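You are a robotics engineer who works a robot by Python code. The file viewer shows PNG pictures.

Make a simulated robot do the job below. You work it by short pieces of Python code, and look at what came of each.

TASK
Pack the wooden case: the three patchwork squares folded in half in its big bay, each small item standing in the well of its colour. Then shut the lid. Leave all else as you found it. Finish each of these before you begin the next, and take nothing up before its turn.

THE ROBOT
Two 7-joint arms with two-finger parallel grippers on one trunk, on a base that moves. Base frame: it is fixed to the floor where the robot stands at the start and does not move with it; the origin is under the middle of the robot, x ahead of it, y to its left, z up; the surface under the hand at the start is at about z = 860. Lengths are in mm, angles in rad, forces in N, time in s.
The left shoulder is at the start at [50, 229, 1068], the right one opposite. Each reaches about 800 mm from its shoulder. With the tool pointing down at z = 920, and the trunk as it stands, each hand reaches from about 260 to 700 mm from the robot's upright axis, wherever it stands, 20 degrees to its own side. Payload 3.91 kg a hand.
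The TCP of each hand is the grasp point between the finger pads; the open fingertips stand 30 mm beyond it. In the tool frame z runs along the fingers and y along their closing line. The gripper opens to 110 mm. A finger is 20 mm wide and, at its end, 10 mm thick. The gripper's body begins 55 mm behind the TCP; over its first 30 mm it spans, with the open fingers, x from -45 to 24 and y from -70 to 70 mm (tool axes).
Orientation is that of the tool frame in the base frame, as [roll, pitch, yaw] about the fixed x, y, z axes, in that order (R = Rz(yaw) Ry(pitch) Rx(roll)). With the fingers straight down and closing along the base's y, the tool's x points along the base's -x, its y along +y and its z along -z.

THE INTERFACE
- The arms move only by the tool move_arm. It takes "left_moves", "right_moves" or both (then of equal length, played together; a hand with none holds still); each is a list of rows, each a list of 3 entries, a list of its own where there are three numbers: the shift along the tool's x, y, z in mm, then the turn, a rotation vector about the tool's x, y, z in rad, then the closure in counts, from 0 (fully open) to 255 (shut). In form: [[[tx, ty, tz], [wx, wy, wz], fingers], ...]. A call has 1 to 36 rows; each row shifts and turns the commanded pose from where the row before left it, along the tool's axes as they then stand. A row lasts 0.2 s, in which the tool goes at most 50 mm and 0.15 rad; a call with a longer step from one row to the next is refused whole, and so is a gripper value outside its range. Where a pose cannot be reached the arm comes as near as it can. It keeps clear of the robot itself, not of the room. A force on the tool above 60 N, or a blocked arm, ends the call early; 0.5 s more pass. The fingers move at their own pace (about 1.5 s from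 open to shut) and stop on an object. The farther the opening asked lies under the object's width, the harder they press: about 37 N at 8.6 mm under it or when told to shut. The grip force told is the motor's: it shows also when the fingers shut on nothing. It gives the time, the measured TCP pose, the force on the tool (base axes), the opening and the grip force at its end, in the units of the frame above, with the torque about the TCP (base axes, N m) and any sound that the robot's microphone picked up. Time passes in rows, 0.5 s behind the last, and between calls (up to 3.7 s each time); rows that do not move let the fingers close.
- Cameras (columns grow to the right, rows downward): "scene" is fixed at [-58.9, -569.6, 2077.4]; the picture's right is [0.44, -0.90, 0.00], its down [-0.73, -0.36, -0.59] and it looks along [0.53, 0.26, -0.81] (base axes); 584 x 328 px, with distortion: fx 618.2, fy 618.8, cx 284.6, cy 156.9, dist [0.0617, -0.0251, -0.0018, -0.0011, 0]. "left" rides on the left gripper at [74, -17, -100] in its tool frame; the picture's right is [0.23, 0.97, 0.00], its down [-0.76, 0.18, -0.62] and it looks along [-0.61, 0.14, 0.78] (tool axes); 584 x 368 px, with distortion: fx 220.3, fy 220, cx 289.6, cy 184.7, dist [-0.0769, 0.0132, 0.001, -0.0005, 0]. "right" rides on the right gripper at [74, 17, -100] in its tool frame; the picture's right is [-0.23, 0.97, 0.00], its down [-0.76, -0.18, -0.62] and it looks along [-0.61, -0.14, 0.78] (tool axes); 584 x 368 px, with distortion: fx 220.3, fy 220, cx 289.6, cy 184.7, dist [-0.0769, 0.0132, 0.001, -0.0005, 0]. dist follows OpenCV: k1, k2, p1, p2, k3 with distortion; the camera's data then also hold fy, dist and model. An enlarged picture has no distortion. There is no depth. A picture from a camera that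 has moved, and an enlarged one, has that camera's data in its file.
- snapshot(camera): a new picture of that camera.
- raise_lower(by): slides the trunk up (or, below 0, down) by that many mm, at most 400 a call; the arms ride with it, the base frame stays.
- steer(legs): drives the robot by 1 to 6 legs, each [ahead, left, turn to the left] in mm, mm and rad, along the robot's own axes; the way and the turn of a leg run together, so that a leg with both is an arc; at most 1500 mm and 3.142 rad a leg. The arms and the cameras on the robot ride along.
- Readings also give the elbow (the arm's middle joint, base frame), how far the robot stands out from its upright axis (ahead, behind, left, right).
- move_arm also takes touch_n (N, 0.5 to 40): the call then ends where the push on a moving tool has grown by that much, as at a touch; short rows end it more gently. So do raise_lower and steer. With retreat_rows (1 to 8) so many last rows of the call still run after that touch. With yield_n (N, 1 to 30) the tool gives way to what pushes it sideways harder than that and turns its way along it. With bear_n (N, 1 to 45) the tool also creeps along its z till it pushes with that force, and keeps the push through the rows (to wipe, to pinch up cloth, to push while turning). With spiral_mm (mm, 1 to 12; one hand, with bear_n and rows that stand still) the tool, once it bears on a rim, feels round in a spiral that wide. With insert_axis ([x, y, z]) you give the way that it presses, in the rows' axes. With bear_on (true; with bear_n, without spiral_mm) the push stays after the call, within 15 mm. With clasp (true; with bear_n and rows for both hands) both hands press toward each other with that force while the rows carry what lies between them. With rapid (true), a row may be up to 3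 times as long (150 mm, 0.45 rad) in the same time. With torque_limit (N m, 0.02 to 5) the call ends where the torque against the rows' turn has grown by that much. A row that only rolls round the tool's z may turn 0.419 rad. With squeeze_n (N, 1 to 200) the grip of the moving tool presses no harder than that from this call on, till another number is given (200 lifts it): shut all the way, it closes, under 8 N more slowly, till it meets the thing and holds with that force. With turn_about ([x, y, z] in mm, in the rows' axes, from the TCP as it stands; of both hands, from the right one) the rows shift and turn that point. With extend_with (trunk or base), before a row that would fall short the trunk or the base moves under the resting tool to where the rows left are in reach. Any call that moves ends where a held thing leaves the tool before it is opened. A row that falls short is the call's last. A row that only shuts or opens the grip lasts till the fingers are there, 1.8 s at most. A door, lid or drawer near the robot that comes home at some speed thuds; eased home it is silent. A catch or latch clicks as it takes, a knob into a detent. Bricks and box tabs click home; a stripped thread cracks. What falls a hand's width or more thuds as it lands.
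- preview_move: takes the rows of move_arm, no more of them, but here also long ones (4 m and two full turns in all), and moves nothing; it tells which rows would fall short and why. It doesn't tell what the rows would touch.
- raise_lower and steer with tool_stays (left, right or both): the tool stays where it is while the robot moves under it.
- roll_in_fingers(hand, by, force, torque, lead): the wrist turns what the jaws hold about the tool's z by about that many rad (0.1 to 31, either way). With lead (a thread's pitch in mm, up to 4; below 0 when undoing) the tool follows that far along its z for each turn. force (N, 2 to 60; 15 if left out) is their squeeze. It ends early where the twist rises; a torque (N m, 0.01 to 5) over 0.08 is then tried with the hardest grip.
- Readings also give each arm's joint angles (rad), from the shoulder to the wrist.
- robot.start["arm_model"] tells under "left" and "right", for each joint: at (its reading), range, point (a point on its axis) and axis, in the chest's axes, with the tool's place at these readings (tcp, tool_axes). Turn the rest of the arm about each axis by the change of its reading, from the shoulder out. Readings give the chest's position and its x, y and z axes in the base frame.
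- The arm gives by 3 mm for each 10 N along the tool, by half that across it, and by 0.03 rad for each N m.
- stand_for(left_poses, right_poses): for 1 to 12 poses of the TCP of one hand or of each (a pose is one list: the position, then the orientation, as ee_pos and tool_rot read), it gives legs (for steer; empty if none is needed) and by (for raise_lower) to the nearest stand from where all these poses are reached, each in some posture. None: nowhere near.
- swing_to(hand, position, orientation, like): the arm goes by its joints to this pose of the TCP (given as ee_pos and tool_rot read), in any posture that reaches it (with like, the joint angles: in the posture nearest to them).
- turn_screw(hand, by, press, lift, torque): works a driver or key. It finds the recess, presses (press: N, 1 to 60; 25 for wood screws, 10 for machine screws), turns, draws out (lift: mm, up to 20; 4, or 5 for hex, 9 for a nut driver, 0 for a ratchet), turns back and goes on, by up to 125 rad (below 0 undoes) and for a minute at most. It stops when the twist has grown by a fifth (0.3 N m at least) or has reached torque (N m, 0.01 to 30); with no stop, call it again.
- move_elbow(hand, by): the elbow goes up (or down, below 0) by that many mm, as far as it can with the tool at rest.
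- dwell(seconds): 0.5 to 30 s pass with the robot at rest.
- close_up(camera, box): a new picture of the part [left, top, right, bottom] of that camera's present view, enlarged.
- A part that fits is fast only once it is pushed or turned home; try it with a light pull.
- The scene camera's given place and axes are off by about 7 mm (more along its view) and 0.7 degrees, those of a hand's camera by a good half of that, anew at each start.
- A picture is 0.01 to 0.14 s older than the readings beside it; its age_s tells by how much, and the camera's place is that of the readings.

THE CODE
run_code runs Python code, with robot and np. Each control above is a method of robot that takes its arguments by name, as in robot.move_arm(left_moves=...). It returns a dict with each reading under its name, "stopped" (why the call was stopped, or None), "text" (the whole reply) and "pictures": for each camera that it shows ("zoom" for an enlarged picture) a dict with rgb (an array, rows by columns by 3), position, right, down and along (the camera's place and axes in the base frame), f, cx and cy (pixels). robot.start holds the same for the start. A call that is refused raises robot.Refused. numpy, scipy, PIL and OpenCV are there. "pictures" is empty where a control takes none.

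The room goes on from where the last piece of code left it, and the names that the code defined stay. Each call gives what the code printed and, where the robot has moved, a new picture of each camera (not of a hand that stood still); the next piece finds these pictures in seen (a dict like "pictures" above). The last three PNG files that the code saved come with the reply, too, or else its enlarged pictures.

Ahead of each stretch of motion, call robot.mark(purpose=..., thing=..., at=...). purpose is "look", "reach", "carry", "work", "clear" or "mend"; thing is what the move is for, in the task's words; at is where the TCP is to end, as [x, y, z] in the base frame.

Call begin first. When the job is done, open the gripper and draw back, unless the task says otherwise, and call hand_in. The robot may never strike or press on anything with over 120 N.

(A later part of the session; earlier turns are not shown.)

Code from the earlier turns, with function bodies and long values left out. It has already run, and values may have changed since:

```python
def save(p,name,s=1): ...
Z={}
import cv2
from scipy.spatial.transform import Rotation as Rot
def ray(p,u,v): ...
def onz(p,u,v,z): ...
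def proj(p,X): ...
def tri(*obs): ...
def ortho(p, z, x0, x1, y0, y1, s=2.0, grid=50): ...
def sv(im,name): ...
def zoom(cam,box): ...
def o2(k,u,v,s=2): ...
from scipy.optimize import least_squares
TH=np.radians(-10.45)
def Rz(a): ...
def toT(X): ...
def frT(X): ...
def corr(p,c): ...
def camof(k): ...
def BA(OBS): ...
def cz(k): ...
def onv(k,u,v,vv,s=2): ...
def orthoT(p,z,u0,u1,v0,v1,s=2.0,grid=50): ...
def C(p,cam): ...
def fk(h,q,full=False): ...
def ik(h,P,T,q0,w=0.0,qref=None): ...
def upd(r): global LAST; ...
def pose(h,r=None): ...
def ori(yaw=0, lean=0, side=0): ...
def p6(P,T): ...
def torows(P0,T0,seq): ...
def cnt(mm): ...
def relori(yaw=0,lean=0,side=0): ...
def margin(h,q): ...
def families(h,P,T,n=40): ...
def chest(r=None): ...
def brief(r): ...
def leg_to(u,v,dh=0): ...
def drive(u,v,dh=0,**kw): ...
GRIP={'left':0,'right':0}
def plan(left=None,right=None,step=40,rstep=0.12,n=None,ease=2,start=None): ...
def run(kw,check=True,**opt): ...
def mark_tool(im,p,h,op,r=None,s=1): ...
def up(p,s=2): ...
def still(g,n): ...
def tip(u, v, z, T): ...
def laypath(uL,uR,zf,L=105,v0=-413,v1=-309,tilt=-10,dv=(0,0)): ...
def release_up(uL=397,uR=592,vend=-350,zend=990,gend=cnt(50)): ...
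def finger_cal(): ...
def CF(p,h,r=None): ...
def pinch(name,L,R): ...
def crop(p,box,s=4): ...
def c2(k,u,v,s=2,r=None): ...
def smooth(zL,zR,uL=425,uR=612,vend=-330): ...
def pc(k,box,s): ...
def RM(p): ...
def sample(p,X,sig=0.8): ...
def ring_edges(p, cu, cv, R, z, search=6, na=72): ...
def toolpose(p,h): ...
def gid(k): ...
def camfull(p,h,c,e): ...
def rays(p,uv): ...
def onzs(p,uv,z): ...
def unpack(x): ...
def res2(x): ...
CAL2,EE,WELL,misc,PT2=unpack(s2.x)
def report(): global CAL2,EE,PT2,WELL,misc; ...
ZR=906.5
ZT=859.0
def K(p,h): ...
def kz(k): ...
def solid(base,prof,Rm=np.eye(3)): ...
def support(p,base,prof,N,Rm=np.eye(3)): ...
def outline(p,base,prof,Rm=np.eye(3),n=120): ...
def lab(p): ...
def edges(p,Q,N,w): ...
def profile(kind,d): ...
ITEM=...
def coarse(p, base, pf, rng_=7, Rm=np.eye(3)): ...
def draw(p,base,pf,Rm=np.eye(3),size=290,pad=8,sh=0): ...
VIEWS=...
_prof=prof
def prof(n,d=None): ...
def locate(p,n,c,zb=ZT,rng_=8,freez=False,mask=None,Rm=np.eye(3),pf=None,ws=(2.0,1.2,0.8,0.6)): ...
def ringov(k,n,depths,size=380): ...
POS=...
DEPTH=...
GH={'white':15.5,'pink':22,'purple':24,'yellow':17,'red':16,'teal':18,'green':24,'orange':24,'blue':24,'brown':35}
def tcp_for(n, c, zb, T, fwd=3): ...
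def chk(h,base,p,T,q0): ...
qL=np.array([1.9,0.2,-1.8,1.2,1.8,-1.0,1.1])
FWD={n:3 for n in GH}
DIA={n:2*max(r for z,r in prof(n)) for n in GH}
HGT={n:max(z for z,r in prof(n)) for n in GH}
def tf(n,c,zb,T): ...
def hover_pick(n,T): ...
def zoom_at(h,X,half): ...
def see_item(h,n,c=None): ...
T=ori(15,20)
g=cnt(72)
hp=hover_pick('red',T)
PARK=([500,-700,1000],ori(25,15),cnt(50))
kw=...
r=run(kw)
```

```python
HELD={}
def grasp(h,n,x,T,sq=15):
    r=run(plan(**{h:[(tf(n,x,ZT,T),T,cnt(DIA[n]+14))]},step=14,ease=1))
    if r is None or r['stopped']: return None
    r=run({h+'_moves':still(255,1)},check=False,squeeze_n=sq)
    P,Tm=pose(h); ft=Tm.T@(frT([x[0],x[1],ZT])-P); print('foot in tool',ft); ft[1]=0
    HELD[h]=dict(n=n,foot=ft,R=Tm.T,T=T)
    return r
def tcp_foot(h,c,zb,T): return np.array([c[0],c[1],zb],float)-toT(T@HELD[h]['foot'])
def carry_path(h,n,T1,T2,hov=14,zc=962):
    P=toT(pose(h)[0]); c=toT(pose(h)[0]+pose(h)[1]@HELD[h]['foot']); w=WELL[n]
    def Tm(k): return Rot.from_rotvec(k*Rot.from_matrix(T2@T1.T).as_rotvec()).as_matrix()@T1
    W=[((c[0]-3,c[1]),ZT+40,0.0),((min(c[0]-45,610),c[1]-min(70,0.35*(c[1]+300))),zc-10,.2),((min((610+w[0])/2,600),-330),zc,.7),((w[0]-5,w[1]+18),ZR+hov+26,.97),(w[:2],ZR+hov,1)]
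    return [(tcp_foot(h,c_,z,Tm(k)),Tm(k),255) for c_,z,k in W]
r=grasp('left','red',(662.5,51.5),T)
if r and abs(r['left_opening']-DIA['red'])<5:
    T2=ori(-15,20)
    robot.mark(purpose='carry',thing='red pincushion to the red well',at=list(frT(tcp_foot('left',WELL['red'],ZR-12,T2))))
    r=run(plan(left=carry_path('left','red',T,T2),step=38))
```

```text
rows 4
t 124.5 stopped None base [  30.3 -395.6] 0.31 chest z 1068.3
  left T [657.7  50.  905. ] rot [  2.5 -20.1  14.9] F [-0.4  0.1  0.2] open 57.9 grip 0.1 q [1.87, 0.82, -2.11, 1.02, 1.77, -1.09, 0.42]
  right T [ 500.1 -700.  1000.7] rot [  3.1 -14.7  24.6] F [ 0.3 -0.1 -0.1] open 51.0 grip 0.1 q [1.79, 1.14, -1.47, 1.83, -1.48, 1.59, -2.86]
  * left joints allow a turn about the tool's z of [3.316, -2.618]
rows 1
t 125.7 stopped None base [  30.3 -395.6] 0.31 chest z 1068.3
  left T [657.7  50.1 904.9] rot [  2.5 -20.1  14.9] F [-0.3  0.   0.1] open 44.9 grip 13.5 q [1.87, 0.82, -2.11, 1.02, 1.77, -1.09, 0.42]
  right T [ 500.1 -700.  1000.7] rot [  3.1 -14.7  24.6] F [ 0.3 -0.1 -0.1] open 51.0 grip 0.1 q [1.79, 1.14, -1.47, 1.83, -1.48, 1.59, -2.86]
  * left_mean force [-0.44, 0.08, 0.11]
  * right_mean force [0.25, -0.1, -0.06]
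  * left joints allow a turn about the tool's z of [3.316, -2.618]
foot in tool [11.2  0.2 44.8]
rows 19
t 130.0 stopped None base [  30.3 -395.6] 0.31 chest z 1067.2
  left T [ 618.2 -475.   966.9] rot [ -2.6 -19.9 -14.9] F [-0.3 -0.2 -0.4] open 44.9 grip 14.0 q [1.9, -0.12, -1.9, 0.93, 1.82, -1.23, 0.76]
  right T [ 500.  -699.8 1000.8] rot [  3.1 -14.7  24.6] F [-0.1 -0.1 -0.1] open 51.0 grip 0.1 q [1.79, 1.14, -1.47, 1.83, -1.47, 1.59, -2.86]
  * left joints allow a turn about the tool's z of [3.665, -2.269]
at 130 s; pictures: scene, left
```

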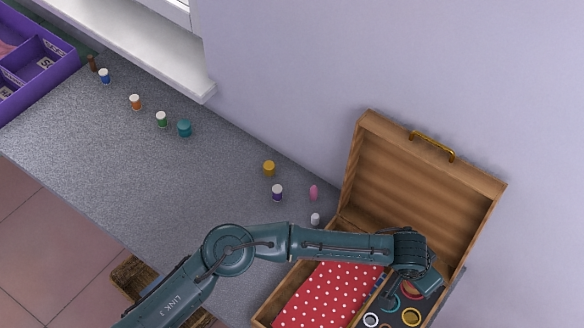

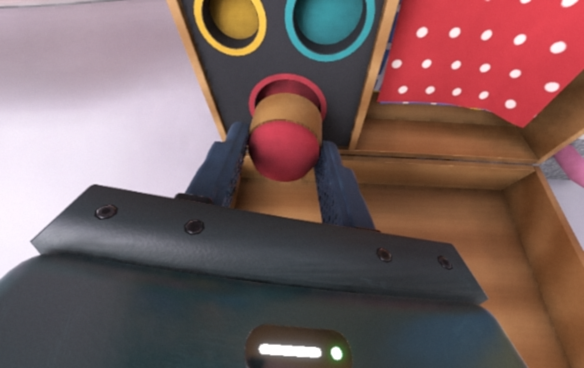

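```python
def case_fit(ps,rng_=6,skip=()):
    # shift (u,v,z) and small turn of the well map that fits the rings in these pictures (one camera pose)
    obs=[]
    for p in ps:
        for n,(cu,cv,R) in WELL.items():
            if n in skip: continue
            uv=proj(p,frT([cu,cv,ZR])); dd=(frT([cu,cv,ZR])-p['position'])@p['along']
            if dd<30 or not(5<uv[0]<579 and 5<uv[1]<p['rgb'].shape[0]-5): continue
            e=ring_edges(p,cu,cv,R,ZR,search=rng_)
            if e is not None and len(e[0])>=20 and abs(e[1][2]-R)<0.6: obs.append((p,n,e[0],e[1]))
    return obs
def solve_case(obs,n0):
    c0=np.r_[WELL[n0][:2],ZR]
    def f(x):
        Re=Rot.from_rotvec(x[3:]*0.01).as_matrix(); r=[]
        for p,n,uv,_ in obs:
            o=(toT(p['position'])-c0-x[:3])@Re+c0; d=rays(p,uv)@Rz(TH)@Re
            X=o+d*((ZR-o[2])/d[:,2:3]); r.append((np.hypot(X[:,0]-WELL[n][0],X[:,1]-WELL[n][1])-WELL[n][2])/0.3)
        return np.concatenate(r+[x[:3]/3,x[3:]/0.5])
    s=least_squares(f,np.zeros(6),loss='soft_l1')
    return c0+s.x[:3],np.degrees(s.x[3:]*0.01),np.median(np.abs(s.fun))*0.3
def lowmask(p,ft,n,frac=0.55):
    a=proj(p,frT(ft)); b=proj(p,frT(ft+[0,0,HGT[n]])); d=(b-a)/np.linalg.norm(b-a)
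    return lambda Q,N:((Q-a)@d<np.linalg.norm(b-a)*frac)|(N@d>0.8)
def see_well(h,cam=None,skip=(),wide=75):
    cam=cam or h; H=HELD[h]; n=H['n']; P,Tm=pose(h); ft=toT(P+Tm@H['foot']); Rm=Tm@H['R']
    pw=zoom_at(cam,[max(WELL[n][0]-25,440),-478,ZR],wide); p=zoom_at(cam,ft+[0,0,4],max(DIA[n]/2+16,HGT[n]/2+12))
    obs=case_fit([pw,p],skip=skip); w,rot,e=solve_case(obs,n)
    x,ei=locate(p,n,ft,zb=ft[2],rng_=3 if cam==h else 7,mask=lowmask(p,ft,n,0.5 if cam==h else 0.25),Rm=Rm,ws=(1.2,0.8,0.6))
    print(cam,'rings',[(o[1],len(o[2]),np.round(np.array(o[3])-WELL[o[1]],1).tolist()) for o in obs])
    print(' well',w.round(2).tolist(),'rot',rot.round(2).tolist(),'res',round(e,2),'| foot told',ft.round(2).tolist(),'seen',x.round(2).tolist(),'res',round(ei,2),'=> move',(w-x).round(2).tolist())
    im=p['rgb'].copy()
    for q in outline(p,frT(x),prof(n),Rm,70)[0]: cv2.circle(im,tuple(np.round(q).astype(int).tolist()),1,(0,255,255),-1)
    for rr in (0,4):
        for q in proj(p,solid(frT(w),[(0,WELL[n][2]-rr)]))[::2]: cv2.circle(im,tuple(np.round(q).astype(int).tolist()),1,(0,255,0),-1)
    return w,x,p,im
w,x,p,im=see_well('left'); w2,x2,p2,im2=see_well('left','right')
sv(np.hstack([im,im2]),'i.png')
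```

```text
left rings [('red', 41, [0.6, -1.3, -0.0]), ('teal', 51, [0.8, -1.4, -0.0]), ('yellow', 55, [0.8, -1.1, -0.1]), ('red', 43, [0.7, -1.2, -0.1])]
 well [625.2, -477.6, 906.24] rot [0.12, -0.13, 0.07] res 0.05 | foot told [622.83, -476.18, 920.98] seen [623.41, -476.6, 920.98] res 0.13 => move [1.79, -1.01, -14.74]
right rings [('red', 52, [-6.9, -5.3, -0.5]), ('teal', 72, [-5.9, -5.3, -0.4]), ('yellow', 72, [-5.6, -4.6, -0.4]), ('white', 34, [-5.1, -5.1, -0.2]), ('brown', 38, [-4.9, -4.7, -0.1]), ('pink', 29, [-4.8, -4.3, -0.2]), ('red', 53, [-6.8, -5.1, -0.5])]
 well [620.54, -477.96, 903.93] rot [-0.08, 0.39, 0.22] res 0.05 | foot told [622.83, -476.18, 920.98] seen [617.05, -478.08, 920.98] res 0.1 => move [3.49, 0.12, -17.05]
at 130 s; pictures: i.png
```

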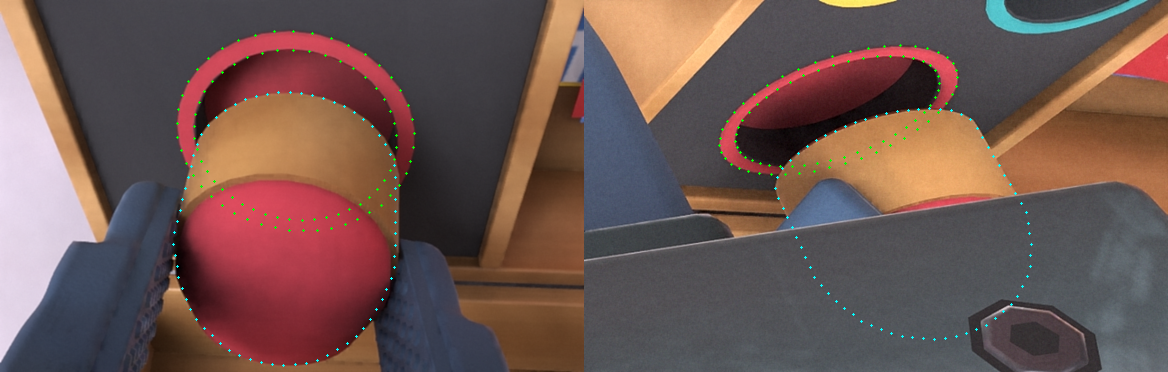

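```python
def to_case(p,w,rot,n):
    c0=np.r_[WELL[n][:2],ZR]; Re=Rot.from_rotvec(np.radians(rot)).as_matrix(); q={k:v for k,v in p.items()}
    q['position']=frT((toT(p['position'])-w)@Re+c0)
    for a in ('right','down','along'): q[a]=frT(toT(p[a])@Re)
    return q
def see_well2(h,cams_,skip=(),wide=75,show=True):
    H=HELD[h]; n=H['n']; P,Tm=pose(h); ft=toT(P+Tm@H['foot']); Rm=Tm@H['R']; c0=np.r_[WELL[n][:2],ZR]; V=[]; pf=prof(n); x0=None
    for cam in cams_:
        pw=zoom_at(cam,[max(WELL[n][0]-25,440),-478,ZR],wide); p=zoom_at(cam,ft+[0,0,4],max(DIA[n]/2+16,HGT[n]/2+12))
        obs=case_fit([pw,p],skip=skip,rng_=6 if cam==h else 9); w,rot,e=solve_case(obs,n); q=to_case(p,w,rot,n)
        if x0 is None: x0=ft-(w-c0)
        mask=lowmask(q,x0,n,0.5 if cam==h else 0.2)
        x,ei=locate(q,n,x0,zb=x0[2],rng_=2 if cam==h else 0,mask=mask,Rm=Rm,ws=(1.2,0.8,0.6) if cam==h else (2,1.2,0.8,0.6))
        if cam==h: x0=x.copy()
        print(cam,[(o[1],len(o[2])) for o in obs],'\n  well',w.round(2).tolist(),'rot',rot.round(2).tolist(),'res',round(e,2),'| off from well',(x-c0).round(2).tolist(),'res',round(ei,2))
        Q,N=outline(q,frT(x),pf,Rm); k=mask(Q,N); mm=q['f']/np.linalg.norm(frT(x)-q['position']); V.append((q,)+edges(q,Q[k],N[k],max(2.5,0.6*mm))+(mm,))
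    x=x0
    if len(V)>1:
        s=least_squares(lambda y:np.concatenate([((E*N).sum(1)-support(q,frT(y),pf,N,Rm))/mm for q,E,N,mm in V]),x0,loss='cauchy',f_scale=0.2); x=s.x
        print('both: off from well',(x-c0).round(2).tolist(),'res',np.median(np.abs(s.fun)).round(2))
    ims=[]
    for q,E,N,mm in V:
        im=q['rgb'].copy()
        for a in outline(q,frT(x),pf,Rm,70)[0]: cv2.circle(im,tuple(np.round(a).astype(int).tolist()),1,(0,255,255),-1)
        for a in proj(q,solid(frT(c0),[(0,WELL[n][2]-4)]))[::2]: cv2.circle(im,tuple(np.round(a).astype(int).tolist()),1,(0,255,0),-1)
        ims.append(im)
    sv(np.hstack(ims),'i.png')
    return x-c0
off=see_well2('left',['left','right'])
```

```text
left [('red', 41), ('teal', 51), ('yellow', 55), ('red', 42)] 
  well [625.2, -477.6, 906.24] rot [0.12, -0.14, 0.07] res 0.05 | off from well [-1.71, 1.03, 14.74] res 0.14
right [('red', 52), ('teal', 72), ('yellow', 72), ('white', 34), ('brown', 38), ('pink', 29), ('red', 53)] 
  well [620.54, -477.96, 903.93] rot [-0.08, 0.39, 0.22] res 0.05 | off from well [-0.84, 3.04, 14.74] res 0.05
both: off from well [-2.54, 1.32, 15.94] res 0.11
at 130 s; pictures: i.png
```

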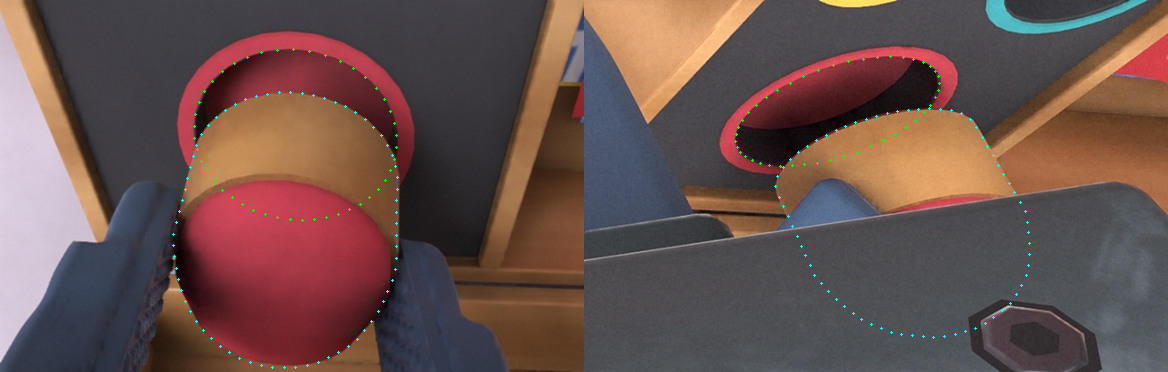

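```python
def insert(h,off,tn=3.0,extra=2.0):
    n=HELD[h]['n']; P,Tm=pose(h); d=off[2]; tot=d+DEPTH[n]+extra; lat=np.array([-off[0],-off[1],0])
    zs=[3,d*0.55,d-3.5]; zs+=list(np.arange(d-0.5,tot-0.5,3.0))+[tot]
    seq=[(P+frT(lat*min(1,(i+1)/2.)+[0,0,-z]),Tm,255) for i,z in enumerate(zs)]
    r=run({h+'_moves':torows(P,Tm,seq)},check=False,touch_n=tn)
    sunk=P[2]-pose(h)[0][2]-d; print('sunk',round(sunk,1),'of',DEPTH[n]); return r,sunk
r,sunk=insert('left',off)
```

```text
rows 9
t 132.5 stopped stopped in row 9 (left hand): the force on the tool changed by as much as was asked; the commanded pose now lies on the row's line, as far along as the tool got base [  30.3 -395.6] 0.31 chest z 1067.9
  left T [ 620.4 -476.7  939.6] rot [ -2.6 -19.9 -14.9] F [-0.1 -0.   0.4] open 44.9 grip 12.8 q [1.87, -0.13, -1.94, 0.93, 1.81, -1.18, 0.77]
  right T [ 500.1 -700.  1000.7] rot [  3.1 -14.7  24.6] F [ 0.3 -0.3  0. ] open 51.0 grip 0.0 q [1.79, 1.14, -1.47, 1.83, -1.47, 1.59, -2.86]
  * left joints allow a turn about the tool's z of [3.665, -2.269]
  * stopped in row 9 (left hand) the force on the tool changed by as much as was asked; the commanded pose now lies on the row's line, as far along as the tool got
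sunk 11.4 of 12
at 133 s; pictures: scene, left
```

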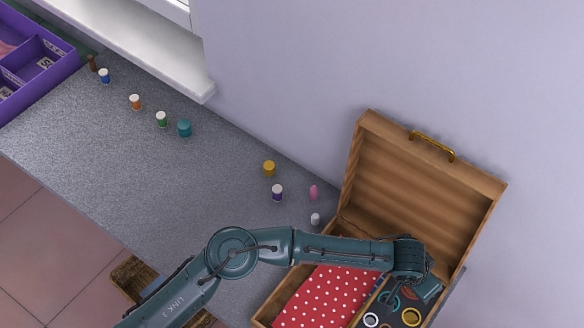

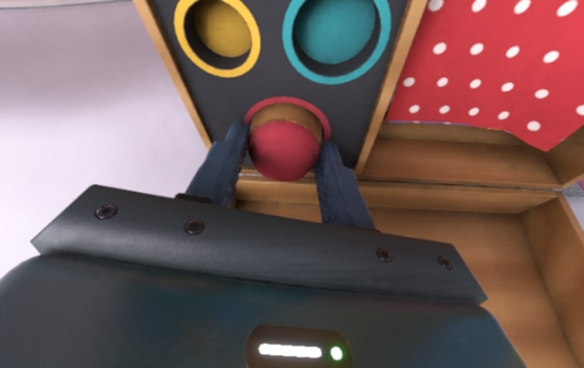

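```python
def slerp(T1,T2,k): return Rot.from_rotvec(k*Rot.from_matrix(T2@T1.T).as_rotvec()).as_matrix()@T1
def leave_rows(h):
    n=HELD[h]['n']; g=cnt(DIA[n]+9); GRIP[h]=g; P,Tm=pose(h); p=toT(P); up_=max(HGT[n]-GH[n]+9,24)
    return g,Tm,p,(p+[-2,0,up_],Tm,g)
def next_pick(h,n2,T2,zc=992):
    n=HELD[h]['n']; robot.mark(purpose='clear',thing=NAME[n],at=list(pose(h)[0]+[0,0,35]))
    g,Tm,p,w0=leave_rows(h); hp=hover_pick(n2,T2); g2=cnt(DIA[n2]+27)
    r=run({h+'_moves':still(g,1)},check=False)
    robot.mark(purpose='reach',thing=NAME[n2],at=list(frT(tf(n2,POS[n2],ZT,T2))))
    W=[w0,([min(p[0]-8,595)*0.7+0.3*595,p[1]+45,zc],slerp(Tm,T2,.1),g),([597,-290,zc+3],slerp(Tm,T2,.5),(g+g2)/2),
       ([hp[0]-28,max(hp[1]-0.2*(hp[1]+300),min(hp[1],-165)),max(hp[2]+38,zc-25)],slerp(Tm,T2,.92),g2),(hp,T2,g2)]
    r=run(plan(**{h:W},step=42))
    if r:
        x,p_,im=see_item(h,n2); sv(im,'i.png'); return x
NAME={'red':'red pincushion','yellow':'yellow small item','teal':'teal small item','white':'white small item','pink':'pink small item','brown':'brown small item',**{c:c+' spool' for c in ('purple','green','orange','blue')}}
T=ori(0,20); x=next_pick('left','yellow',T)
```

```text
rows 1
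t 133.1 stopped None base [  30.3 -395.6] 0.31 chest z 1067.9
  left T [ 620.3 -476.8  939.5] rot [ -2.6 -19.9 -14.9] F [-0.5 -0.1 -0.3] open 53.9 grip 0.0 q [1.87, -0.13, -1.94, 0.94, 1.81, -1.18, 0.77]
  right T [ 500.1 -700.  1000.7] rot [  3.1 -14.7  24.6] F [-0.1 -0.2  0.3] open 51.0 grip 0.1 q [1.79, 1.14, -1.47, 1.83, -1.47, 1.59, -2.86]
  * left_mean force [-0.2, 0.27, 0.13]
  * right_mean force [-0.04, -0.23, 0.11]
  * left joints allow a turn about the tool's z of [3.665, -2.269]
rows 14
t 136.3 stopped None base [  30.3 -395.6] 0.31 chest z 1067.9
  left T [688.6 -47.8 927.5] rot [ -0.3 -19.7  -0. ] F [-0.3 -0.1 -0.1] open 53.9 grip 0.1 q [1.85, 0.65, -2.02, 0.97, 1.83, -1.13, 0.27]
  right T [ 500.2 -700.  1000.7] rot [  3.1 -14.7  24.6] F [ 0.2 -0.4 -0.2] open 51.0 grip 0.1 q [1.79, 1.14, -1.47, 1.83, -1.47, 1.59, -2.86]
  * left joints allow a turn about the tool's z of [3.142, -2.793]
yellow seen at [694.01, -48.17] res 0.25 | free z [692.84, -48.24, 860.73] 0.04
at 136 s; pictures: scene, left, i.png
```

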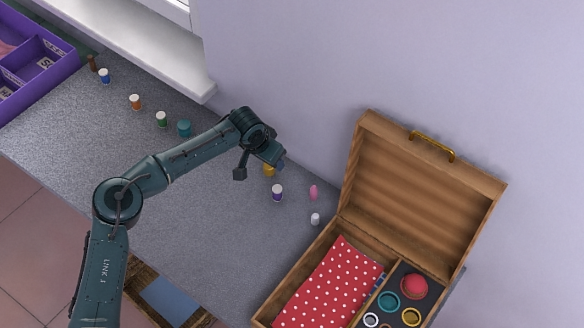

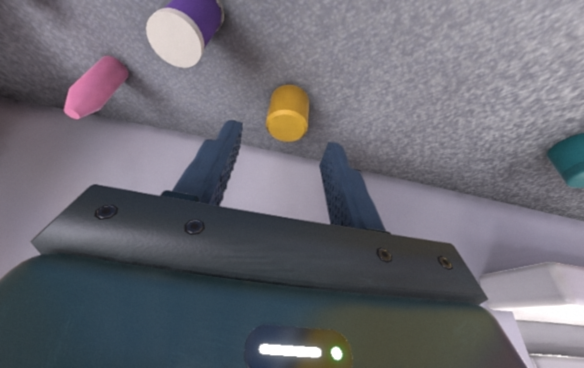

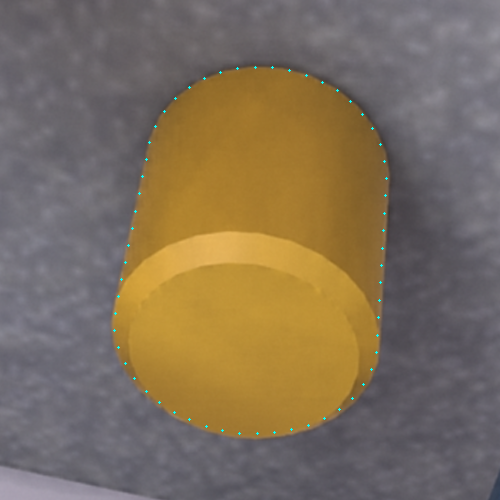

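```python
ZT=860.3
AIM={'left':np.array([0.9,-1.0]),'right':np.array([0.,0.])}
def carry_path(h,n,T1,T2,hov=12,zc=962):
    c=toT(pose(h)[0]+pose(h)[1]@HELD[h]['foot']); w=WELL[n][:2]+AIM[h]
    W=[((c[0]-3,c[1]),ZT+42,0.0),((min(c[0]-45,608),c[1]-min(70,0.3*(c[1]+300))),zc-10,.2),((min((610+w[0])/2,600),-335),zc,.7),((w[0]-4,w[1]+12),zc-8,.97),(w,ZR+hov,1)]
    return [(tcp_foot(h,c_,z,slerp(T1,T2,k)),slerp(T1,T2,k),255) for c_,z,k in W]
def pick_carry(h,n,x,T,T2,cams_=('left','right')):
    r=grasp(h,n,x,T)
    if not r or abs(r[h+'_opening']-DIA[n])>4: print('GRIP?'); return None
    robot.mark(purpose='carry',thing=NAME[n]+' to the '+n+' well',at=list(frT(tcp_foot(h,WELL[n],ZR-DEPTH[n],T2))))
    r=run(plan(**{h:carry_path(h,n,T,T2)},step=40))
    if r: return see_well2(h,list(cams_),skip=[k for k in DONE])
DONE=['red']
off=pick_carry('left','yellow',(693.1,-48.2),T,ori(-15,20))
```

```text
rows 3
t 137.4 stopped None base [  30.3 -395.6] 0.31 chest z 1067.9
  left T [687.4 -48.5 906.3] rot [  0.  -20.2  -0.1] F [-0.2 -0.1 -0.1] open 41.8 grip 0.0 q [1.82, 0.66, -2.03, 1.0, 1.8, -1.09, 0.3]
  right T [ 500.1 -700.  1000.7] rot [  3.1 -14.7  24.6] F [ 0.1 -0.2  0. ] open 51.0 grip 0.1 q [1.79, 1.14, -1.47, 1.83, -1.47, 1.59, -2.86]
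  * left joints allow a turn about the tool's z of [3.316, -2.793]
rows 1
t 138.5 stopped None base [  30.3 -395.6] 0.31 chest z 1067.9
  left T [687.5 -48.3 906.2] rot [  0.  -20.2   0.1] F [-0.1 -0.1  0.2] open 26.8 grip 13.4 q [1.82, 0.66, -2.03, 1.0, 1.8, -1.09, 0.3]
  right T [ 500.1 -700.  1000.7] rot [  3.1 -14.7  24.6] F [ 0.1 -0.2 -0.2] open 51.0 grip 0.0 q [1.79, 1.14, -1.47, 1.83, -1.47, 1.59, -2.86]
  * left_mean force [-0.34, 0.04, 0.05]
  * right_mean force [0.09, -0.25, -0.08]
  * left joints allow a turn about the tool's z of [3.316, -2.793]
foot in tool [10.6  0.1 45. ]
rows 17
t 142.4 stopped None base [  30.3 -395.6] 0.31 chest z 1068.2
  left T [ 560.9 -503.5  962.8] rot [ -2.6 -20.  -14.8] F [0.1 0.6 0. ] open 26.8 grip 13.6 q [1.97, -0.12, -1.91, 1.17, 1.8, -1.2, 0.98]
  right T [ 500.  -699.9 1000.7] rot [  3.1 -14.7  24.6] F [ 0.3 -0.1 -0.2] open 51.0 grip 0.0 q [1.79, 1.14, -1.47, 1.83, -1.48, 1.59, -2.86]
  * left joints allow a turn about the tool's z of [3.84, -2.094]
left [('teal', 72), ('yellow', 48), ('white', 72), ('brown', 72), ('pink', 72), ('yellow', 51)] 
  well [565.91, -505.62, 906.71] rot [0.1, -0.03, 0.04] res 0.04 | off from well [0.44, 0.36, 10.18] res 0.17
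right [('teal', 50), ('yellow', 53), ('white', 72), ('brown', 72), ('pink', 61), ('blue', 27), ('teal', 47), ('yellow', 53)] 
  well [562.19, -506.21, 904.52] rot [-0.11, 0.39, 0.26] res 0.07 | off from well [0.36, 0.8, 10.18] res 0.09
both: off from well [0.06, 0.38, 10.6] res 0.09
at 142 s; pictures: scene, left, i.png
```

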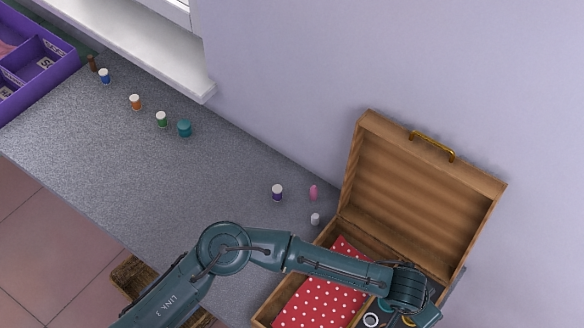

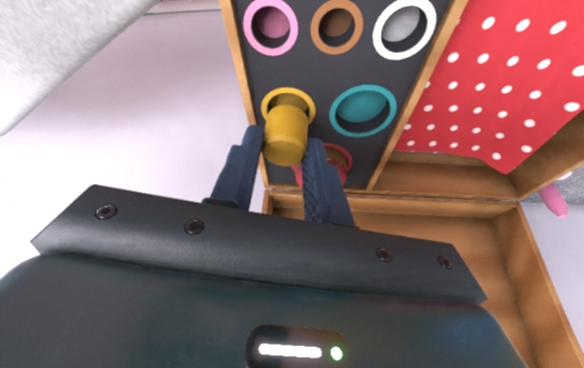

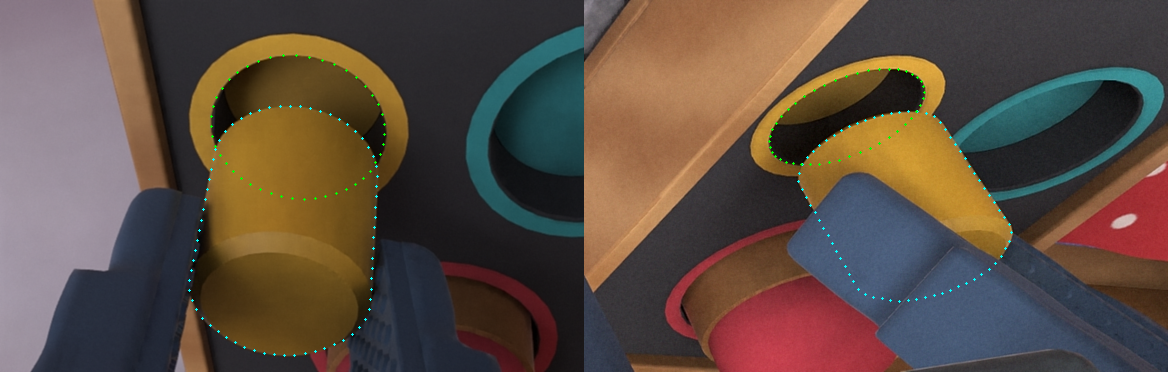

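```python
r,sunk=insert('left',off)
if sunk>DEPTH['yellow']-2:
    DONE.append('yellow'); T=ori(20,30); x=next_pick('left','teal',T)
```

```text
rows 9
t 144.9 stopped stopped in row 9 (left hand): the force on the tool changed by as much as was asked; the commanded pose now lies on the row's line, as far along as the tool got base [  30.3 -395.6] 0.31 chest z 1067.8
  left T [ 560.5 -504.4  940.9] rot [ -2.5 -20.  -14.8] F [-0.4  0.3  0.5] open 26.8 grip 13.5 q [1.95, -0.12, -1.95, 1.18, 1.79, -1.15, 1.0]
  right T [ 500.1 -700.  1000.8] rot [  3.1 -14.7  24.6] F [ 0.1 -0.2 -0.1] open 51.0 grip 0.0 q [1.79, 1.14, -1.47, 1.83, -1.47, 1.59, -2.86]
  * left joints allow a turn about the tool's z of [4.014, -2.094]
  * stopped in row 9 (left hand) the force on the tool changed by as much as was asked; the commanded pose now lies on the row's line, as far along as the tool got
sunk 11.3 of 12
rows 1
t 145.5 stopped None base [  30.3 -395.6] 0.31 chest z 1068.1
  left T [ 560.7 -501.6  941.1] rot [ -2.2 -19.9 -14.7] F [-0.6  5.1  1.2] open 36.3 grip 0.0 q [1.94, -0.12, -1.92, 1.18, 1.76, -1.17, 1.01]
  right T [ 500.  -699.5 1001. ] rot [  3.1 -14.7  24.7] F [ 0.2 -0.2  0. ] open 51.0 grip 0.1 q [1.79, 1.14, -1.47, 1.83, -1.48, 1.59, -2.86]
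  * left_mean force [-0.08, 3.34, 0.9]
  * right_mean force [0.08, -0.22, 0.08]
  * left joints allow a turn about the tool's z of [4.014, -2.094]
rows 20
t 150.0 stopped None base [  30.3 -395.6] 0.31 chest z 1067.6
  left T [651.3 184.2 925.1] rot [  4.8 -29.4  19.1] F [-0.4 -0.1 -0.2] open 62.0 grip 0.0 q [1.82, 0.94, -2.04, 0.78, 1.79, -0.98, 0.16]
  right T [ 500.1 -700.  1000.8] rot [  3.1 -14.7  24.6] F [ 0.1 -0.3  0.1] open 51.0 grip 0.0 q [1.79, 1.14, -1.47, 1.83, -1.47, 1.59, -2.86]
  * left joints allow a turn about the tool's z of [3.142, -2.793]
teal seen at [661.3, 192.48] res 0.26 | free z [660.31, 192.1, 860.11] 0.13
at 150 s; pictures: scene, left, i.png
```

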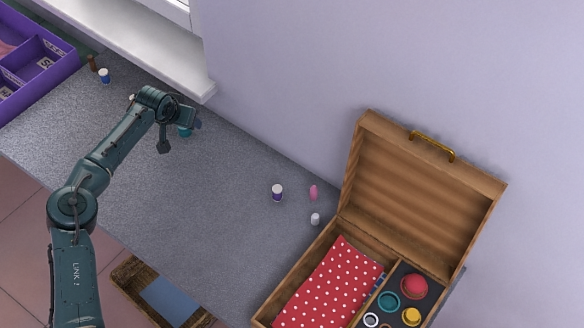

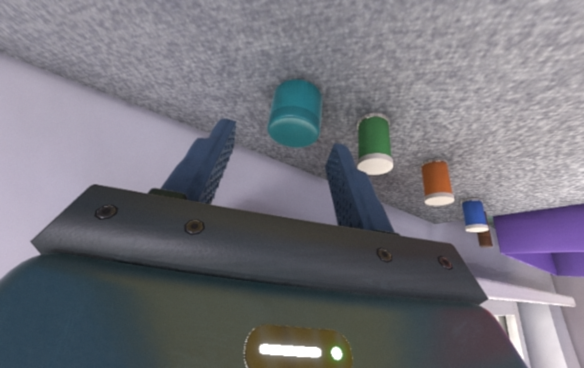

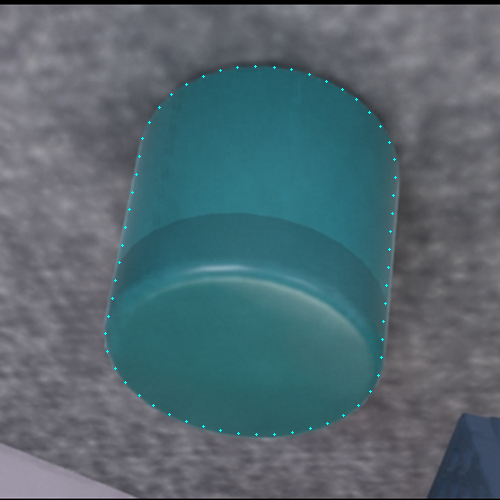

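```python
Z['s30']=zoom('scene',[310,195,480,328])
for n in ('teal','white'):
    print(n,np.round(ring_edges(kz('s30'),*WELL[n],ZR)[1],2).tolist(),np.round(ring_edges(kz('sc1'),*WELL[n],ZR)[1],2).tolist())
GH.update(teal=22,white=18.5); FWD['teal']=5
off=pick_carry('left','teal',(660.3,192.2),T,ori(-15,30))
```

```text
teal [565.75, -452.7, 22.5] [565.75, -452.67, 22.5]
white [512.14, -443.96, 14.89] [512.14, -443.92, 14.89]
rows 3
t 151.0 stopped None base [  30.3 -395.6] 0.31 chest z 1067.6
  left T [650.8 189.3 908.5] rot [  5.1 -29.7  19.4] F [-0.6  0.4  0.1] open 49.9 grip 0.0 q [1.78, 0.94, -2.03, 0.77, 1.79, -0.94, 0.16]
  right T [ 500.1 -700.  1000.7] rot [  3.1 -14.7  24.6] F [ 0.3 -0.1  0.2] open 51.0 grip 0.0 q [1.79, 1.14, -1.47, 1.83, -1.47, 1.59, -2.86]
  * left joints allow a turn about the tool's z of [3.142, -2.793]
rows 1
t 152.4 stopped None base [  30.3 -395.6] 0.31 chest z 1067.6
  left T [651.  188.8 908.5] rot [  5.4 -30.   19.8] F [-0.5  0.3  0.3] open 34.1 grip 13.1 q [1.78, 0.95, -2.04, 0.79, 1.78, -0.93, 0.18]
  right T [ 500.1 -700.  1000.7] rot [  3.1 -14.7  24.6] F [ 0.1 -0.4 -0.1] open 51.0 grip 0.0 q [1.79, 1.14, -1.47, 1.83, -1.47, 1.59, -2.86]
  * left_mean force [-0.17, 0.19, 0.07]
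  * right_mean force [0.16, -0.2, 0.05]
  * left joints allow a turn about the tool's z of [3.142, -2.793]
foot in tool [15.8 -0.1 46.6]
rows 21
t 157.0 stopped None base [  30.3 -395.6] 0.31 chest z 1069.0
  left T [ 557.3 -451.7  966.9] rot [ -4.  -29.9 -14.5] F [-0.4 -0.2 -0.4] open 34.1 grip 12.8 q [2.01, 0.11, -1.91, 1.52, 1.53, -1.09, 1.2]
  right T [ 500.2 -700.  1000.5] rot [  3.1 -14.6  24.6] F [ 0.1 -0.2  0. ] open 51.0 grip 0.0 q [1.79, 1.14, -1.47, 1.84, -1.48, 1.58, -2.86]
  * left joints allow a turn about the tool's z of [4.189, -1.745]
left [('teal', 45), ('white', 61), ('brown', 72), ('pink', 65), ('teal', 44)] 
  well [566.06, -454.28, 906.21] rot [0.17, -0.07, 0.06] res 0.04 | off from well [0.52, -0.15, 12.44] res 0.11
right [('teal', 41), ('white', 72), ('brown', 72), ('pink', 61), ('blue', 28), ('teal', 42)] 
  well [561.79, -454.85, 904.29] rot [-0.09, 0.4, 0.25] res 0.06 | off from well [0.99, 1.27, 12.44] res 0.09
both: off from well [0.09, 0.15, 13.04] res 0.22
at 157 s; pictures: scene, left, i.png
```

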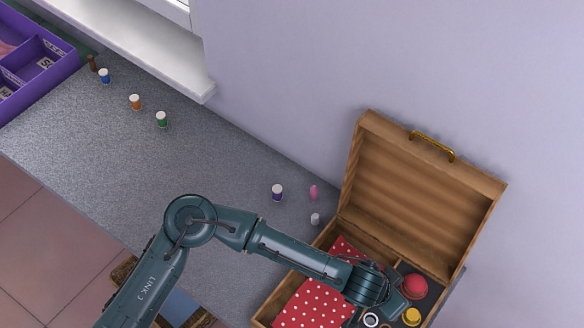

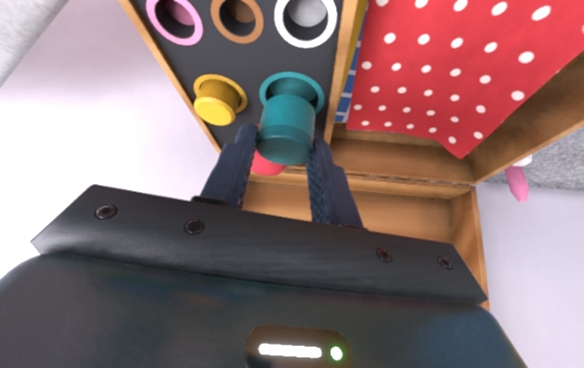

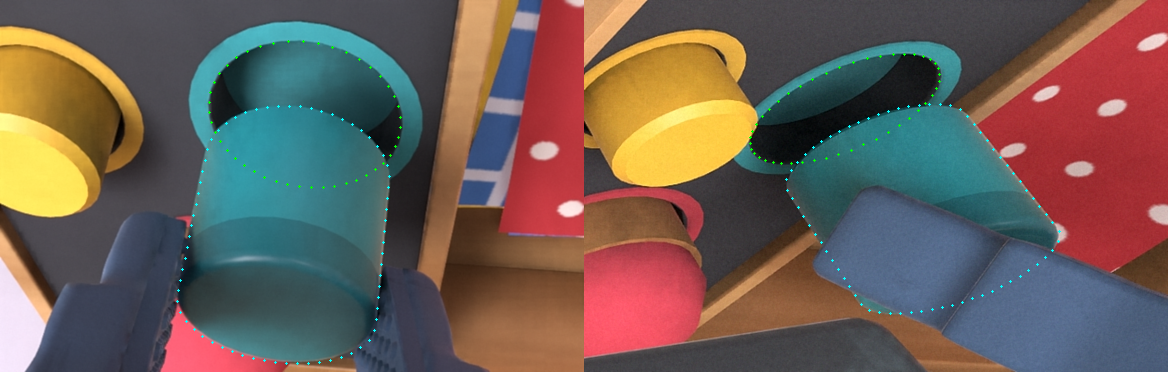

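```python
r,sunk=insert('left',off)
if sunk>DEPTH['teal']-2:
    DONE.append('teal'); T=ori(0,26); POS['white']=(648.2,-214.5); x=next_pick('left','white',T)
```

```text
rows 9
t 159.5 stopped stopped in row 9 (left hand): the force on the tool changed by as much as was asked; the commanded pose now lies on the row's line, as far along as the tool got base [  30.3 -395.6] 0.31 chest z 1069.0
  left T [ 557.4 -451.4  942.9] rot [ -4.  -30.  -14.6] F [-0.3  0.2  0.7] open 34.1 grip 12.9 q [1.97, 0.1, -1.93, 1.54, 1.48, -1.06, 1.24]
  right T [ 500.  -700.  1000.6] rot [  3.1 -14.6  24.6] F [ 0.2 -0.4  0.1] open 51.0 grip 0.0 q [1.79, 1.14, -1.47, 1.83, -1.48, 1.58, -2.86]
  * left joints allow a turn about the tool's z of [4.189, -1.745]
  * stopped in row 9 (left hand) the force on the tool changed by as much as was asked; the commanded pose now lies on the row's line, as far along as the tool got
sunk 11.0 of 12
rows 1
t 160.1 stopped None base [  30.3 -395.6] 0.31 chest z 1069.0
  left T [ 557.4 -451.5  943. ] rot [ -3.6 -29.6 -14.7] F [-0.4  0.2 -0.2] open 43.1 grip 0.0 q [1.97, 0.1, -1.93, 1.53, 1.48, -1.07, 1.23]
  right T [ 500.1 -700.  1000.7] rot [  3.1 -14.7  24.6] F [ 0.3 -0.3 -0.1] open 51.0 grip 0.1 q [1.79, 1.14, -1.47, 1.83, -1.48, 1.58, -2.86]
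  * left_mean force [-0.32, 0.24, 0.11]
  * right_mean force [0.05, -0.37, -0.02]
  * left joints allow a turn about the tool's z of [4.189, -1.745]
rows 10
t 162.5 stopped None base [  30.3 -395.6] 0.31 chest z 1069.0
  left T [ 641.2 -214.6  927.6] rot [ -0.4 -26.    0. ] F [-0.4  0.3 -0.2] open 46.2 grip 0.1 q [1.92, 0.56, -2.02, 1.46, 1.54, -1.06, 0.93]
  right T [ 500.1 -700.  1000.7] rot [  3.1 -14.7  24.6] F [ 0.  -0.2 -0.1] open 51.0 grip 0.1 q [1.79, 1.14, -1.47, 1.83, -1.48, 1.58, -2.86]
  * left joints allow a turn about the tool's z of [3.84, -2.094]
white seen at [648.99, -216.03] res 0.14 | free z [647.78, -216.18, 860.48] 0.03
at 163 s; pictures: scene, left, i.png
```

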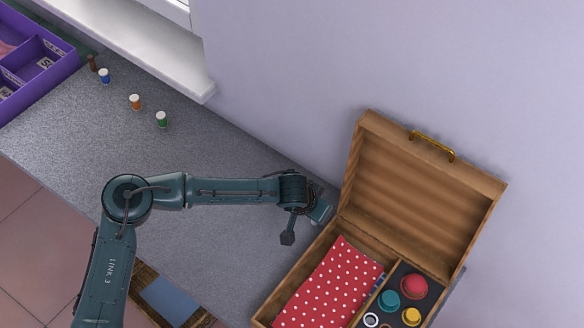

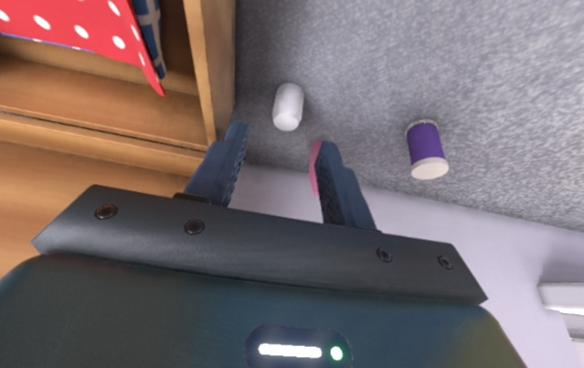

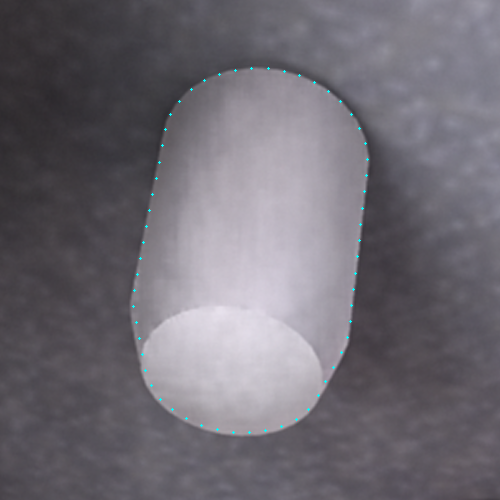

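```python
def see_item(h,n,c=None):
    c=POS[n] if c is None else c
    p=zoom_at(h,[c[0],c[1],ZT+HGT[n]/2],max(HGT[n],DIA[n])/2+14)
    x,e=locate(p,n,c,zb=ZT,rng_=7); xf,ef=locate(p,n,x,zb=ZT,rng_=0,freez=True,ws=(0.8,0.6))
    print(n,'seen at',x[:2].round(2).tolist(),'res',round(e,2),'| free z',xf.round(2).tolist(),round(ef,2))
    return x,p,draw(p,frT(x),prof(n),size=400)
AIM['left']=np.array([0.5,-1.3])
off=pick_carry('left','white',(647.9,-216.2),T,ori(-12,26))
```

```text
rows 3
t 163.5 stopped None base [  30.3 -395.6] 0.31 chest z 1069.0
  left T [ 640.5 -216.   905.6] rot [  0.1 -26.   -0.1] F [-0.6  0.2 -0.3] open 35.6 grip 0.0 q [1.88, 0.55, -2.03, 1.47, 1.49, -1.03, 0.96]
  right T [ 500.  -699.9 1000.7] rot [  3.1 -14.7  24.6] F [-0.1 -0.2  0.2] open 51.0 grip 0.0 q [1.79, 1.14, -1.47, 1.83, -1.48, 1.58, -2.86]
  * left joints allow a turn about the tool's z of [3.84, -2.094]
rows 1
t 164.9 stopped None base [  30.3 -395.6] 0.31 chest z 1069.0
  left T [ 640.5 -215.8  905.6] rot [  0.1 -26.   -0. ] F [-0.2  0.1 -0.2] open 18.7 grip 13.2 q [1.88, 0.55, -2.03, 1.47, 1.49, -1.03, 0.96]
  right T [ 500.1 -700.  1000.7] rot [  3.1 -14.7  24.6] F [ 0.1 -0.1  0.2] open 51.0 grip 0.1 q [1.79, 1.14, -1.47, 1.83, -1.48, 1.58, -2.86]
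  * left_mean force [-0.38, 0.35, -0.11]
  * right_mean force [0.01, -0.32, 0.0]
  * left joints allow a turn about the tool's z of [3.84, -2.094]
foot in tool [13.2 -0.4 44. ]
rows 12
t 167.8 stopped None base [  30.3 -395.6] 0.31 chest z 1069.8
  left T [ 505.9 -444.7  964.7] rot [ -2.7 -26.1 -11.6] F [-0.3  0.   0. ] open 18.7 grip 13.7 q [2.05, 0.13, -1.88, 1.68, 1.57, -1.17, 1.35]
  right T [ 500.  -699.9 1000.7] rot [  3.1 -14.7  24.6] F [ 0.  -0.2  0.1] open 51.0 grip 0.1 q [1.79, 1.14, -1.47, 1.84, -1.48, 1.58, -2.86]
  * left joints allow a turn about the tool's z of [4.363, -1.571]
left [('white', 53), ('brown', 72), ('pink', 72), ('blue', 57), ('green', 52), ('white', 55), ('brown', 62)] 
  well [511.78, -445.05, 906.5] rot [0.19, -0.03, 0.03] res 0.07 | off from well [1.39, -1.3, 12.93] res 0.03
right [('white', 60), ('brown', 72), ('pink', 62), ('blue', 72), ('green', 72), ('white', 63), ('brown', 72)] 
  well [508.27, -446.14, 904.6] rot [-0.02, 0.4, 0.25] res 0.08 | off from well [1.29, -0.35, 12.93] res 0.04
both: off from well [0.93, -1.25, 13.42] res 0.05
at 168 s; pictures: scene, left, i.png
```

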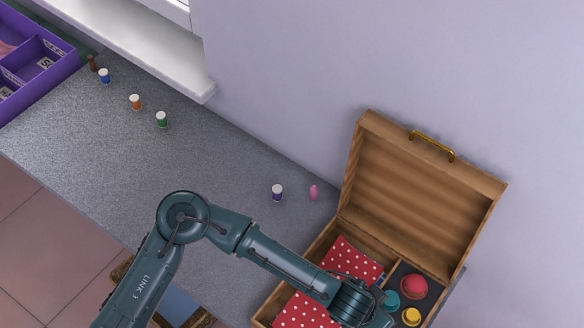

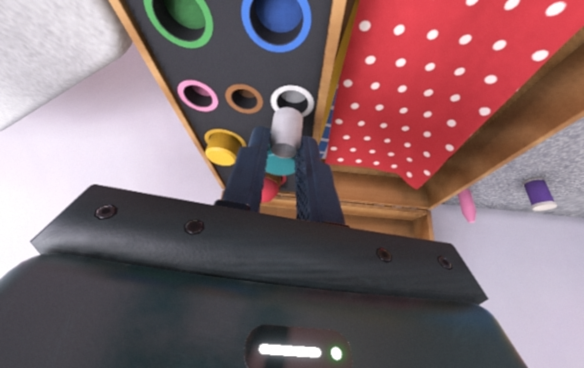

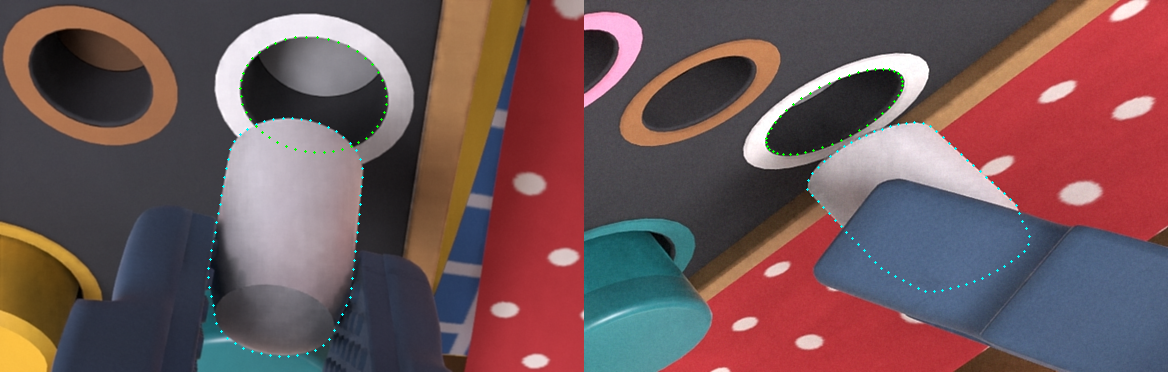

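```python
def next_pick(h,n2,T2,zc=992,via=None):
    n=HELD[h]['n']; robot.mark(purpose='clear',thing=NAME[n],at=list(pose(h)[0]+[0,0,35]))
    g,Tm,p,w0=leave_rows(h); hp=hover_pick(n2,T2); g2=cnt(DIA[n2]+27)
    r=run({h+'_moves':still(g,1)},check=False)
    robot.mark(purpose='reach',thing=NAME[n2],at=list(frT(tf(n2,POS[n2],ZT,T2))))
    W=[w0,([min(p[0]-8,595)*0.8+0.2*595,p[1]+45,zc],slerp(Tm,T2,.1),g)]+[(v,slerp(Tm,T2,k),g2) for v,k in via]+[(hp,T2,g2)]
    r=run(plan(**{h:W},step=42))
    if r:
        x,p_,im=see_item(h,n2); sv(im,'i.png'); return x
r,sunk=insert('left',off,extra=-2.8)
if sunk>7.5:
    DONE.append('white'); T=ori(8,20); POS['pink']=(697.8,-174.8)
    x=next_pick('left','pink',T,via=[([575,-260,995],.6),([630,-178,985],.9),([672,-172,968],1)])
```

```text
rows 8
t 169.7 stopped None base [  30.3 -395.6] 0.31 chest z 1068.1
  left T [ 504.9 -443.   942. ] rot [ -2.7 -26.  -11.6] F [-0.   0.2  0.1] open 18.7 grip 14.1 q [2.03, 0.13, -1.93, 1.7, 1.53, -1.13, 1.39]
  right T [ 500.  -699.9 1000.8] rot [  3.1 -14.7  24.6] F [ 0.1 -0.1  0.1] open 51.0 grip 0.0 q [1.79, 1.14, -1.47, 1.83, -1.48, 1.59, -2.86]
  * left joints allow a turn about the tool's z of [4.363, -1.571]
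sunk 9.3 of 12
rows 1
t 170.3 stopped None base [  30.3 -395.6] 0.31 chest z 1068.1
  left T [ 504.9 -443.1  941.9] rot [ -2.7 -26.1 -11.7] F [-0.3 -0.1 -0.2] open 28.6 grip 0.0 q [2.03, 0.13, -1.93, 1.7, 1.53, -1.13, 1.39]
  right T [ 500.  -699.9 1000.7] rot [  3.1 -14.7  24.6] F [ 0.1 -0.3  0.2] open 51.0 grip 0.0 q [1.79, 1.14, -1.47, 1.83, -1.48, 1.59, -2.86]
  * left_mean force [-0.27, 0.03, -0.03]
  * right_mean force [0.22, -0.24, 0.03]
  * left joints allow a turn about the tool's z of [4.363, -1.571]
rows 12
t 173.2 stopped None base [  30.3 -395.6] 0.31 chest z 1069.4
  left T [ 690.1 -175.8  942.4] rot [  1.4 -19.7   7.9] F [-0.2  0.2 -0.2] open 43.8 grip 0.1 q [1.86, 0.44, -1.97, 1.04, 1.71, -1.2, 0.72]
  right T [ 499.9 -699.9 1000.8] rot [  3.1 -14.7  24.6] F [ 0.1 -0.1 -0.3] open 51.0 grip 0.0 q [1.79, 1.14, -1.47, 1.84, -1.48, 1.58, -2.86]
  * left joints allow a turn about the tool's z of [3.665, -2.269]
pink seen at [696.93, -175.51] res 0.07 | free z [697.09, -175.47, 860.05] 0.08
at 173 s; pictures: scene, left, i.png
```

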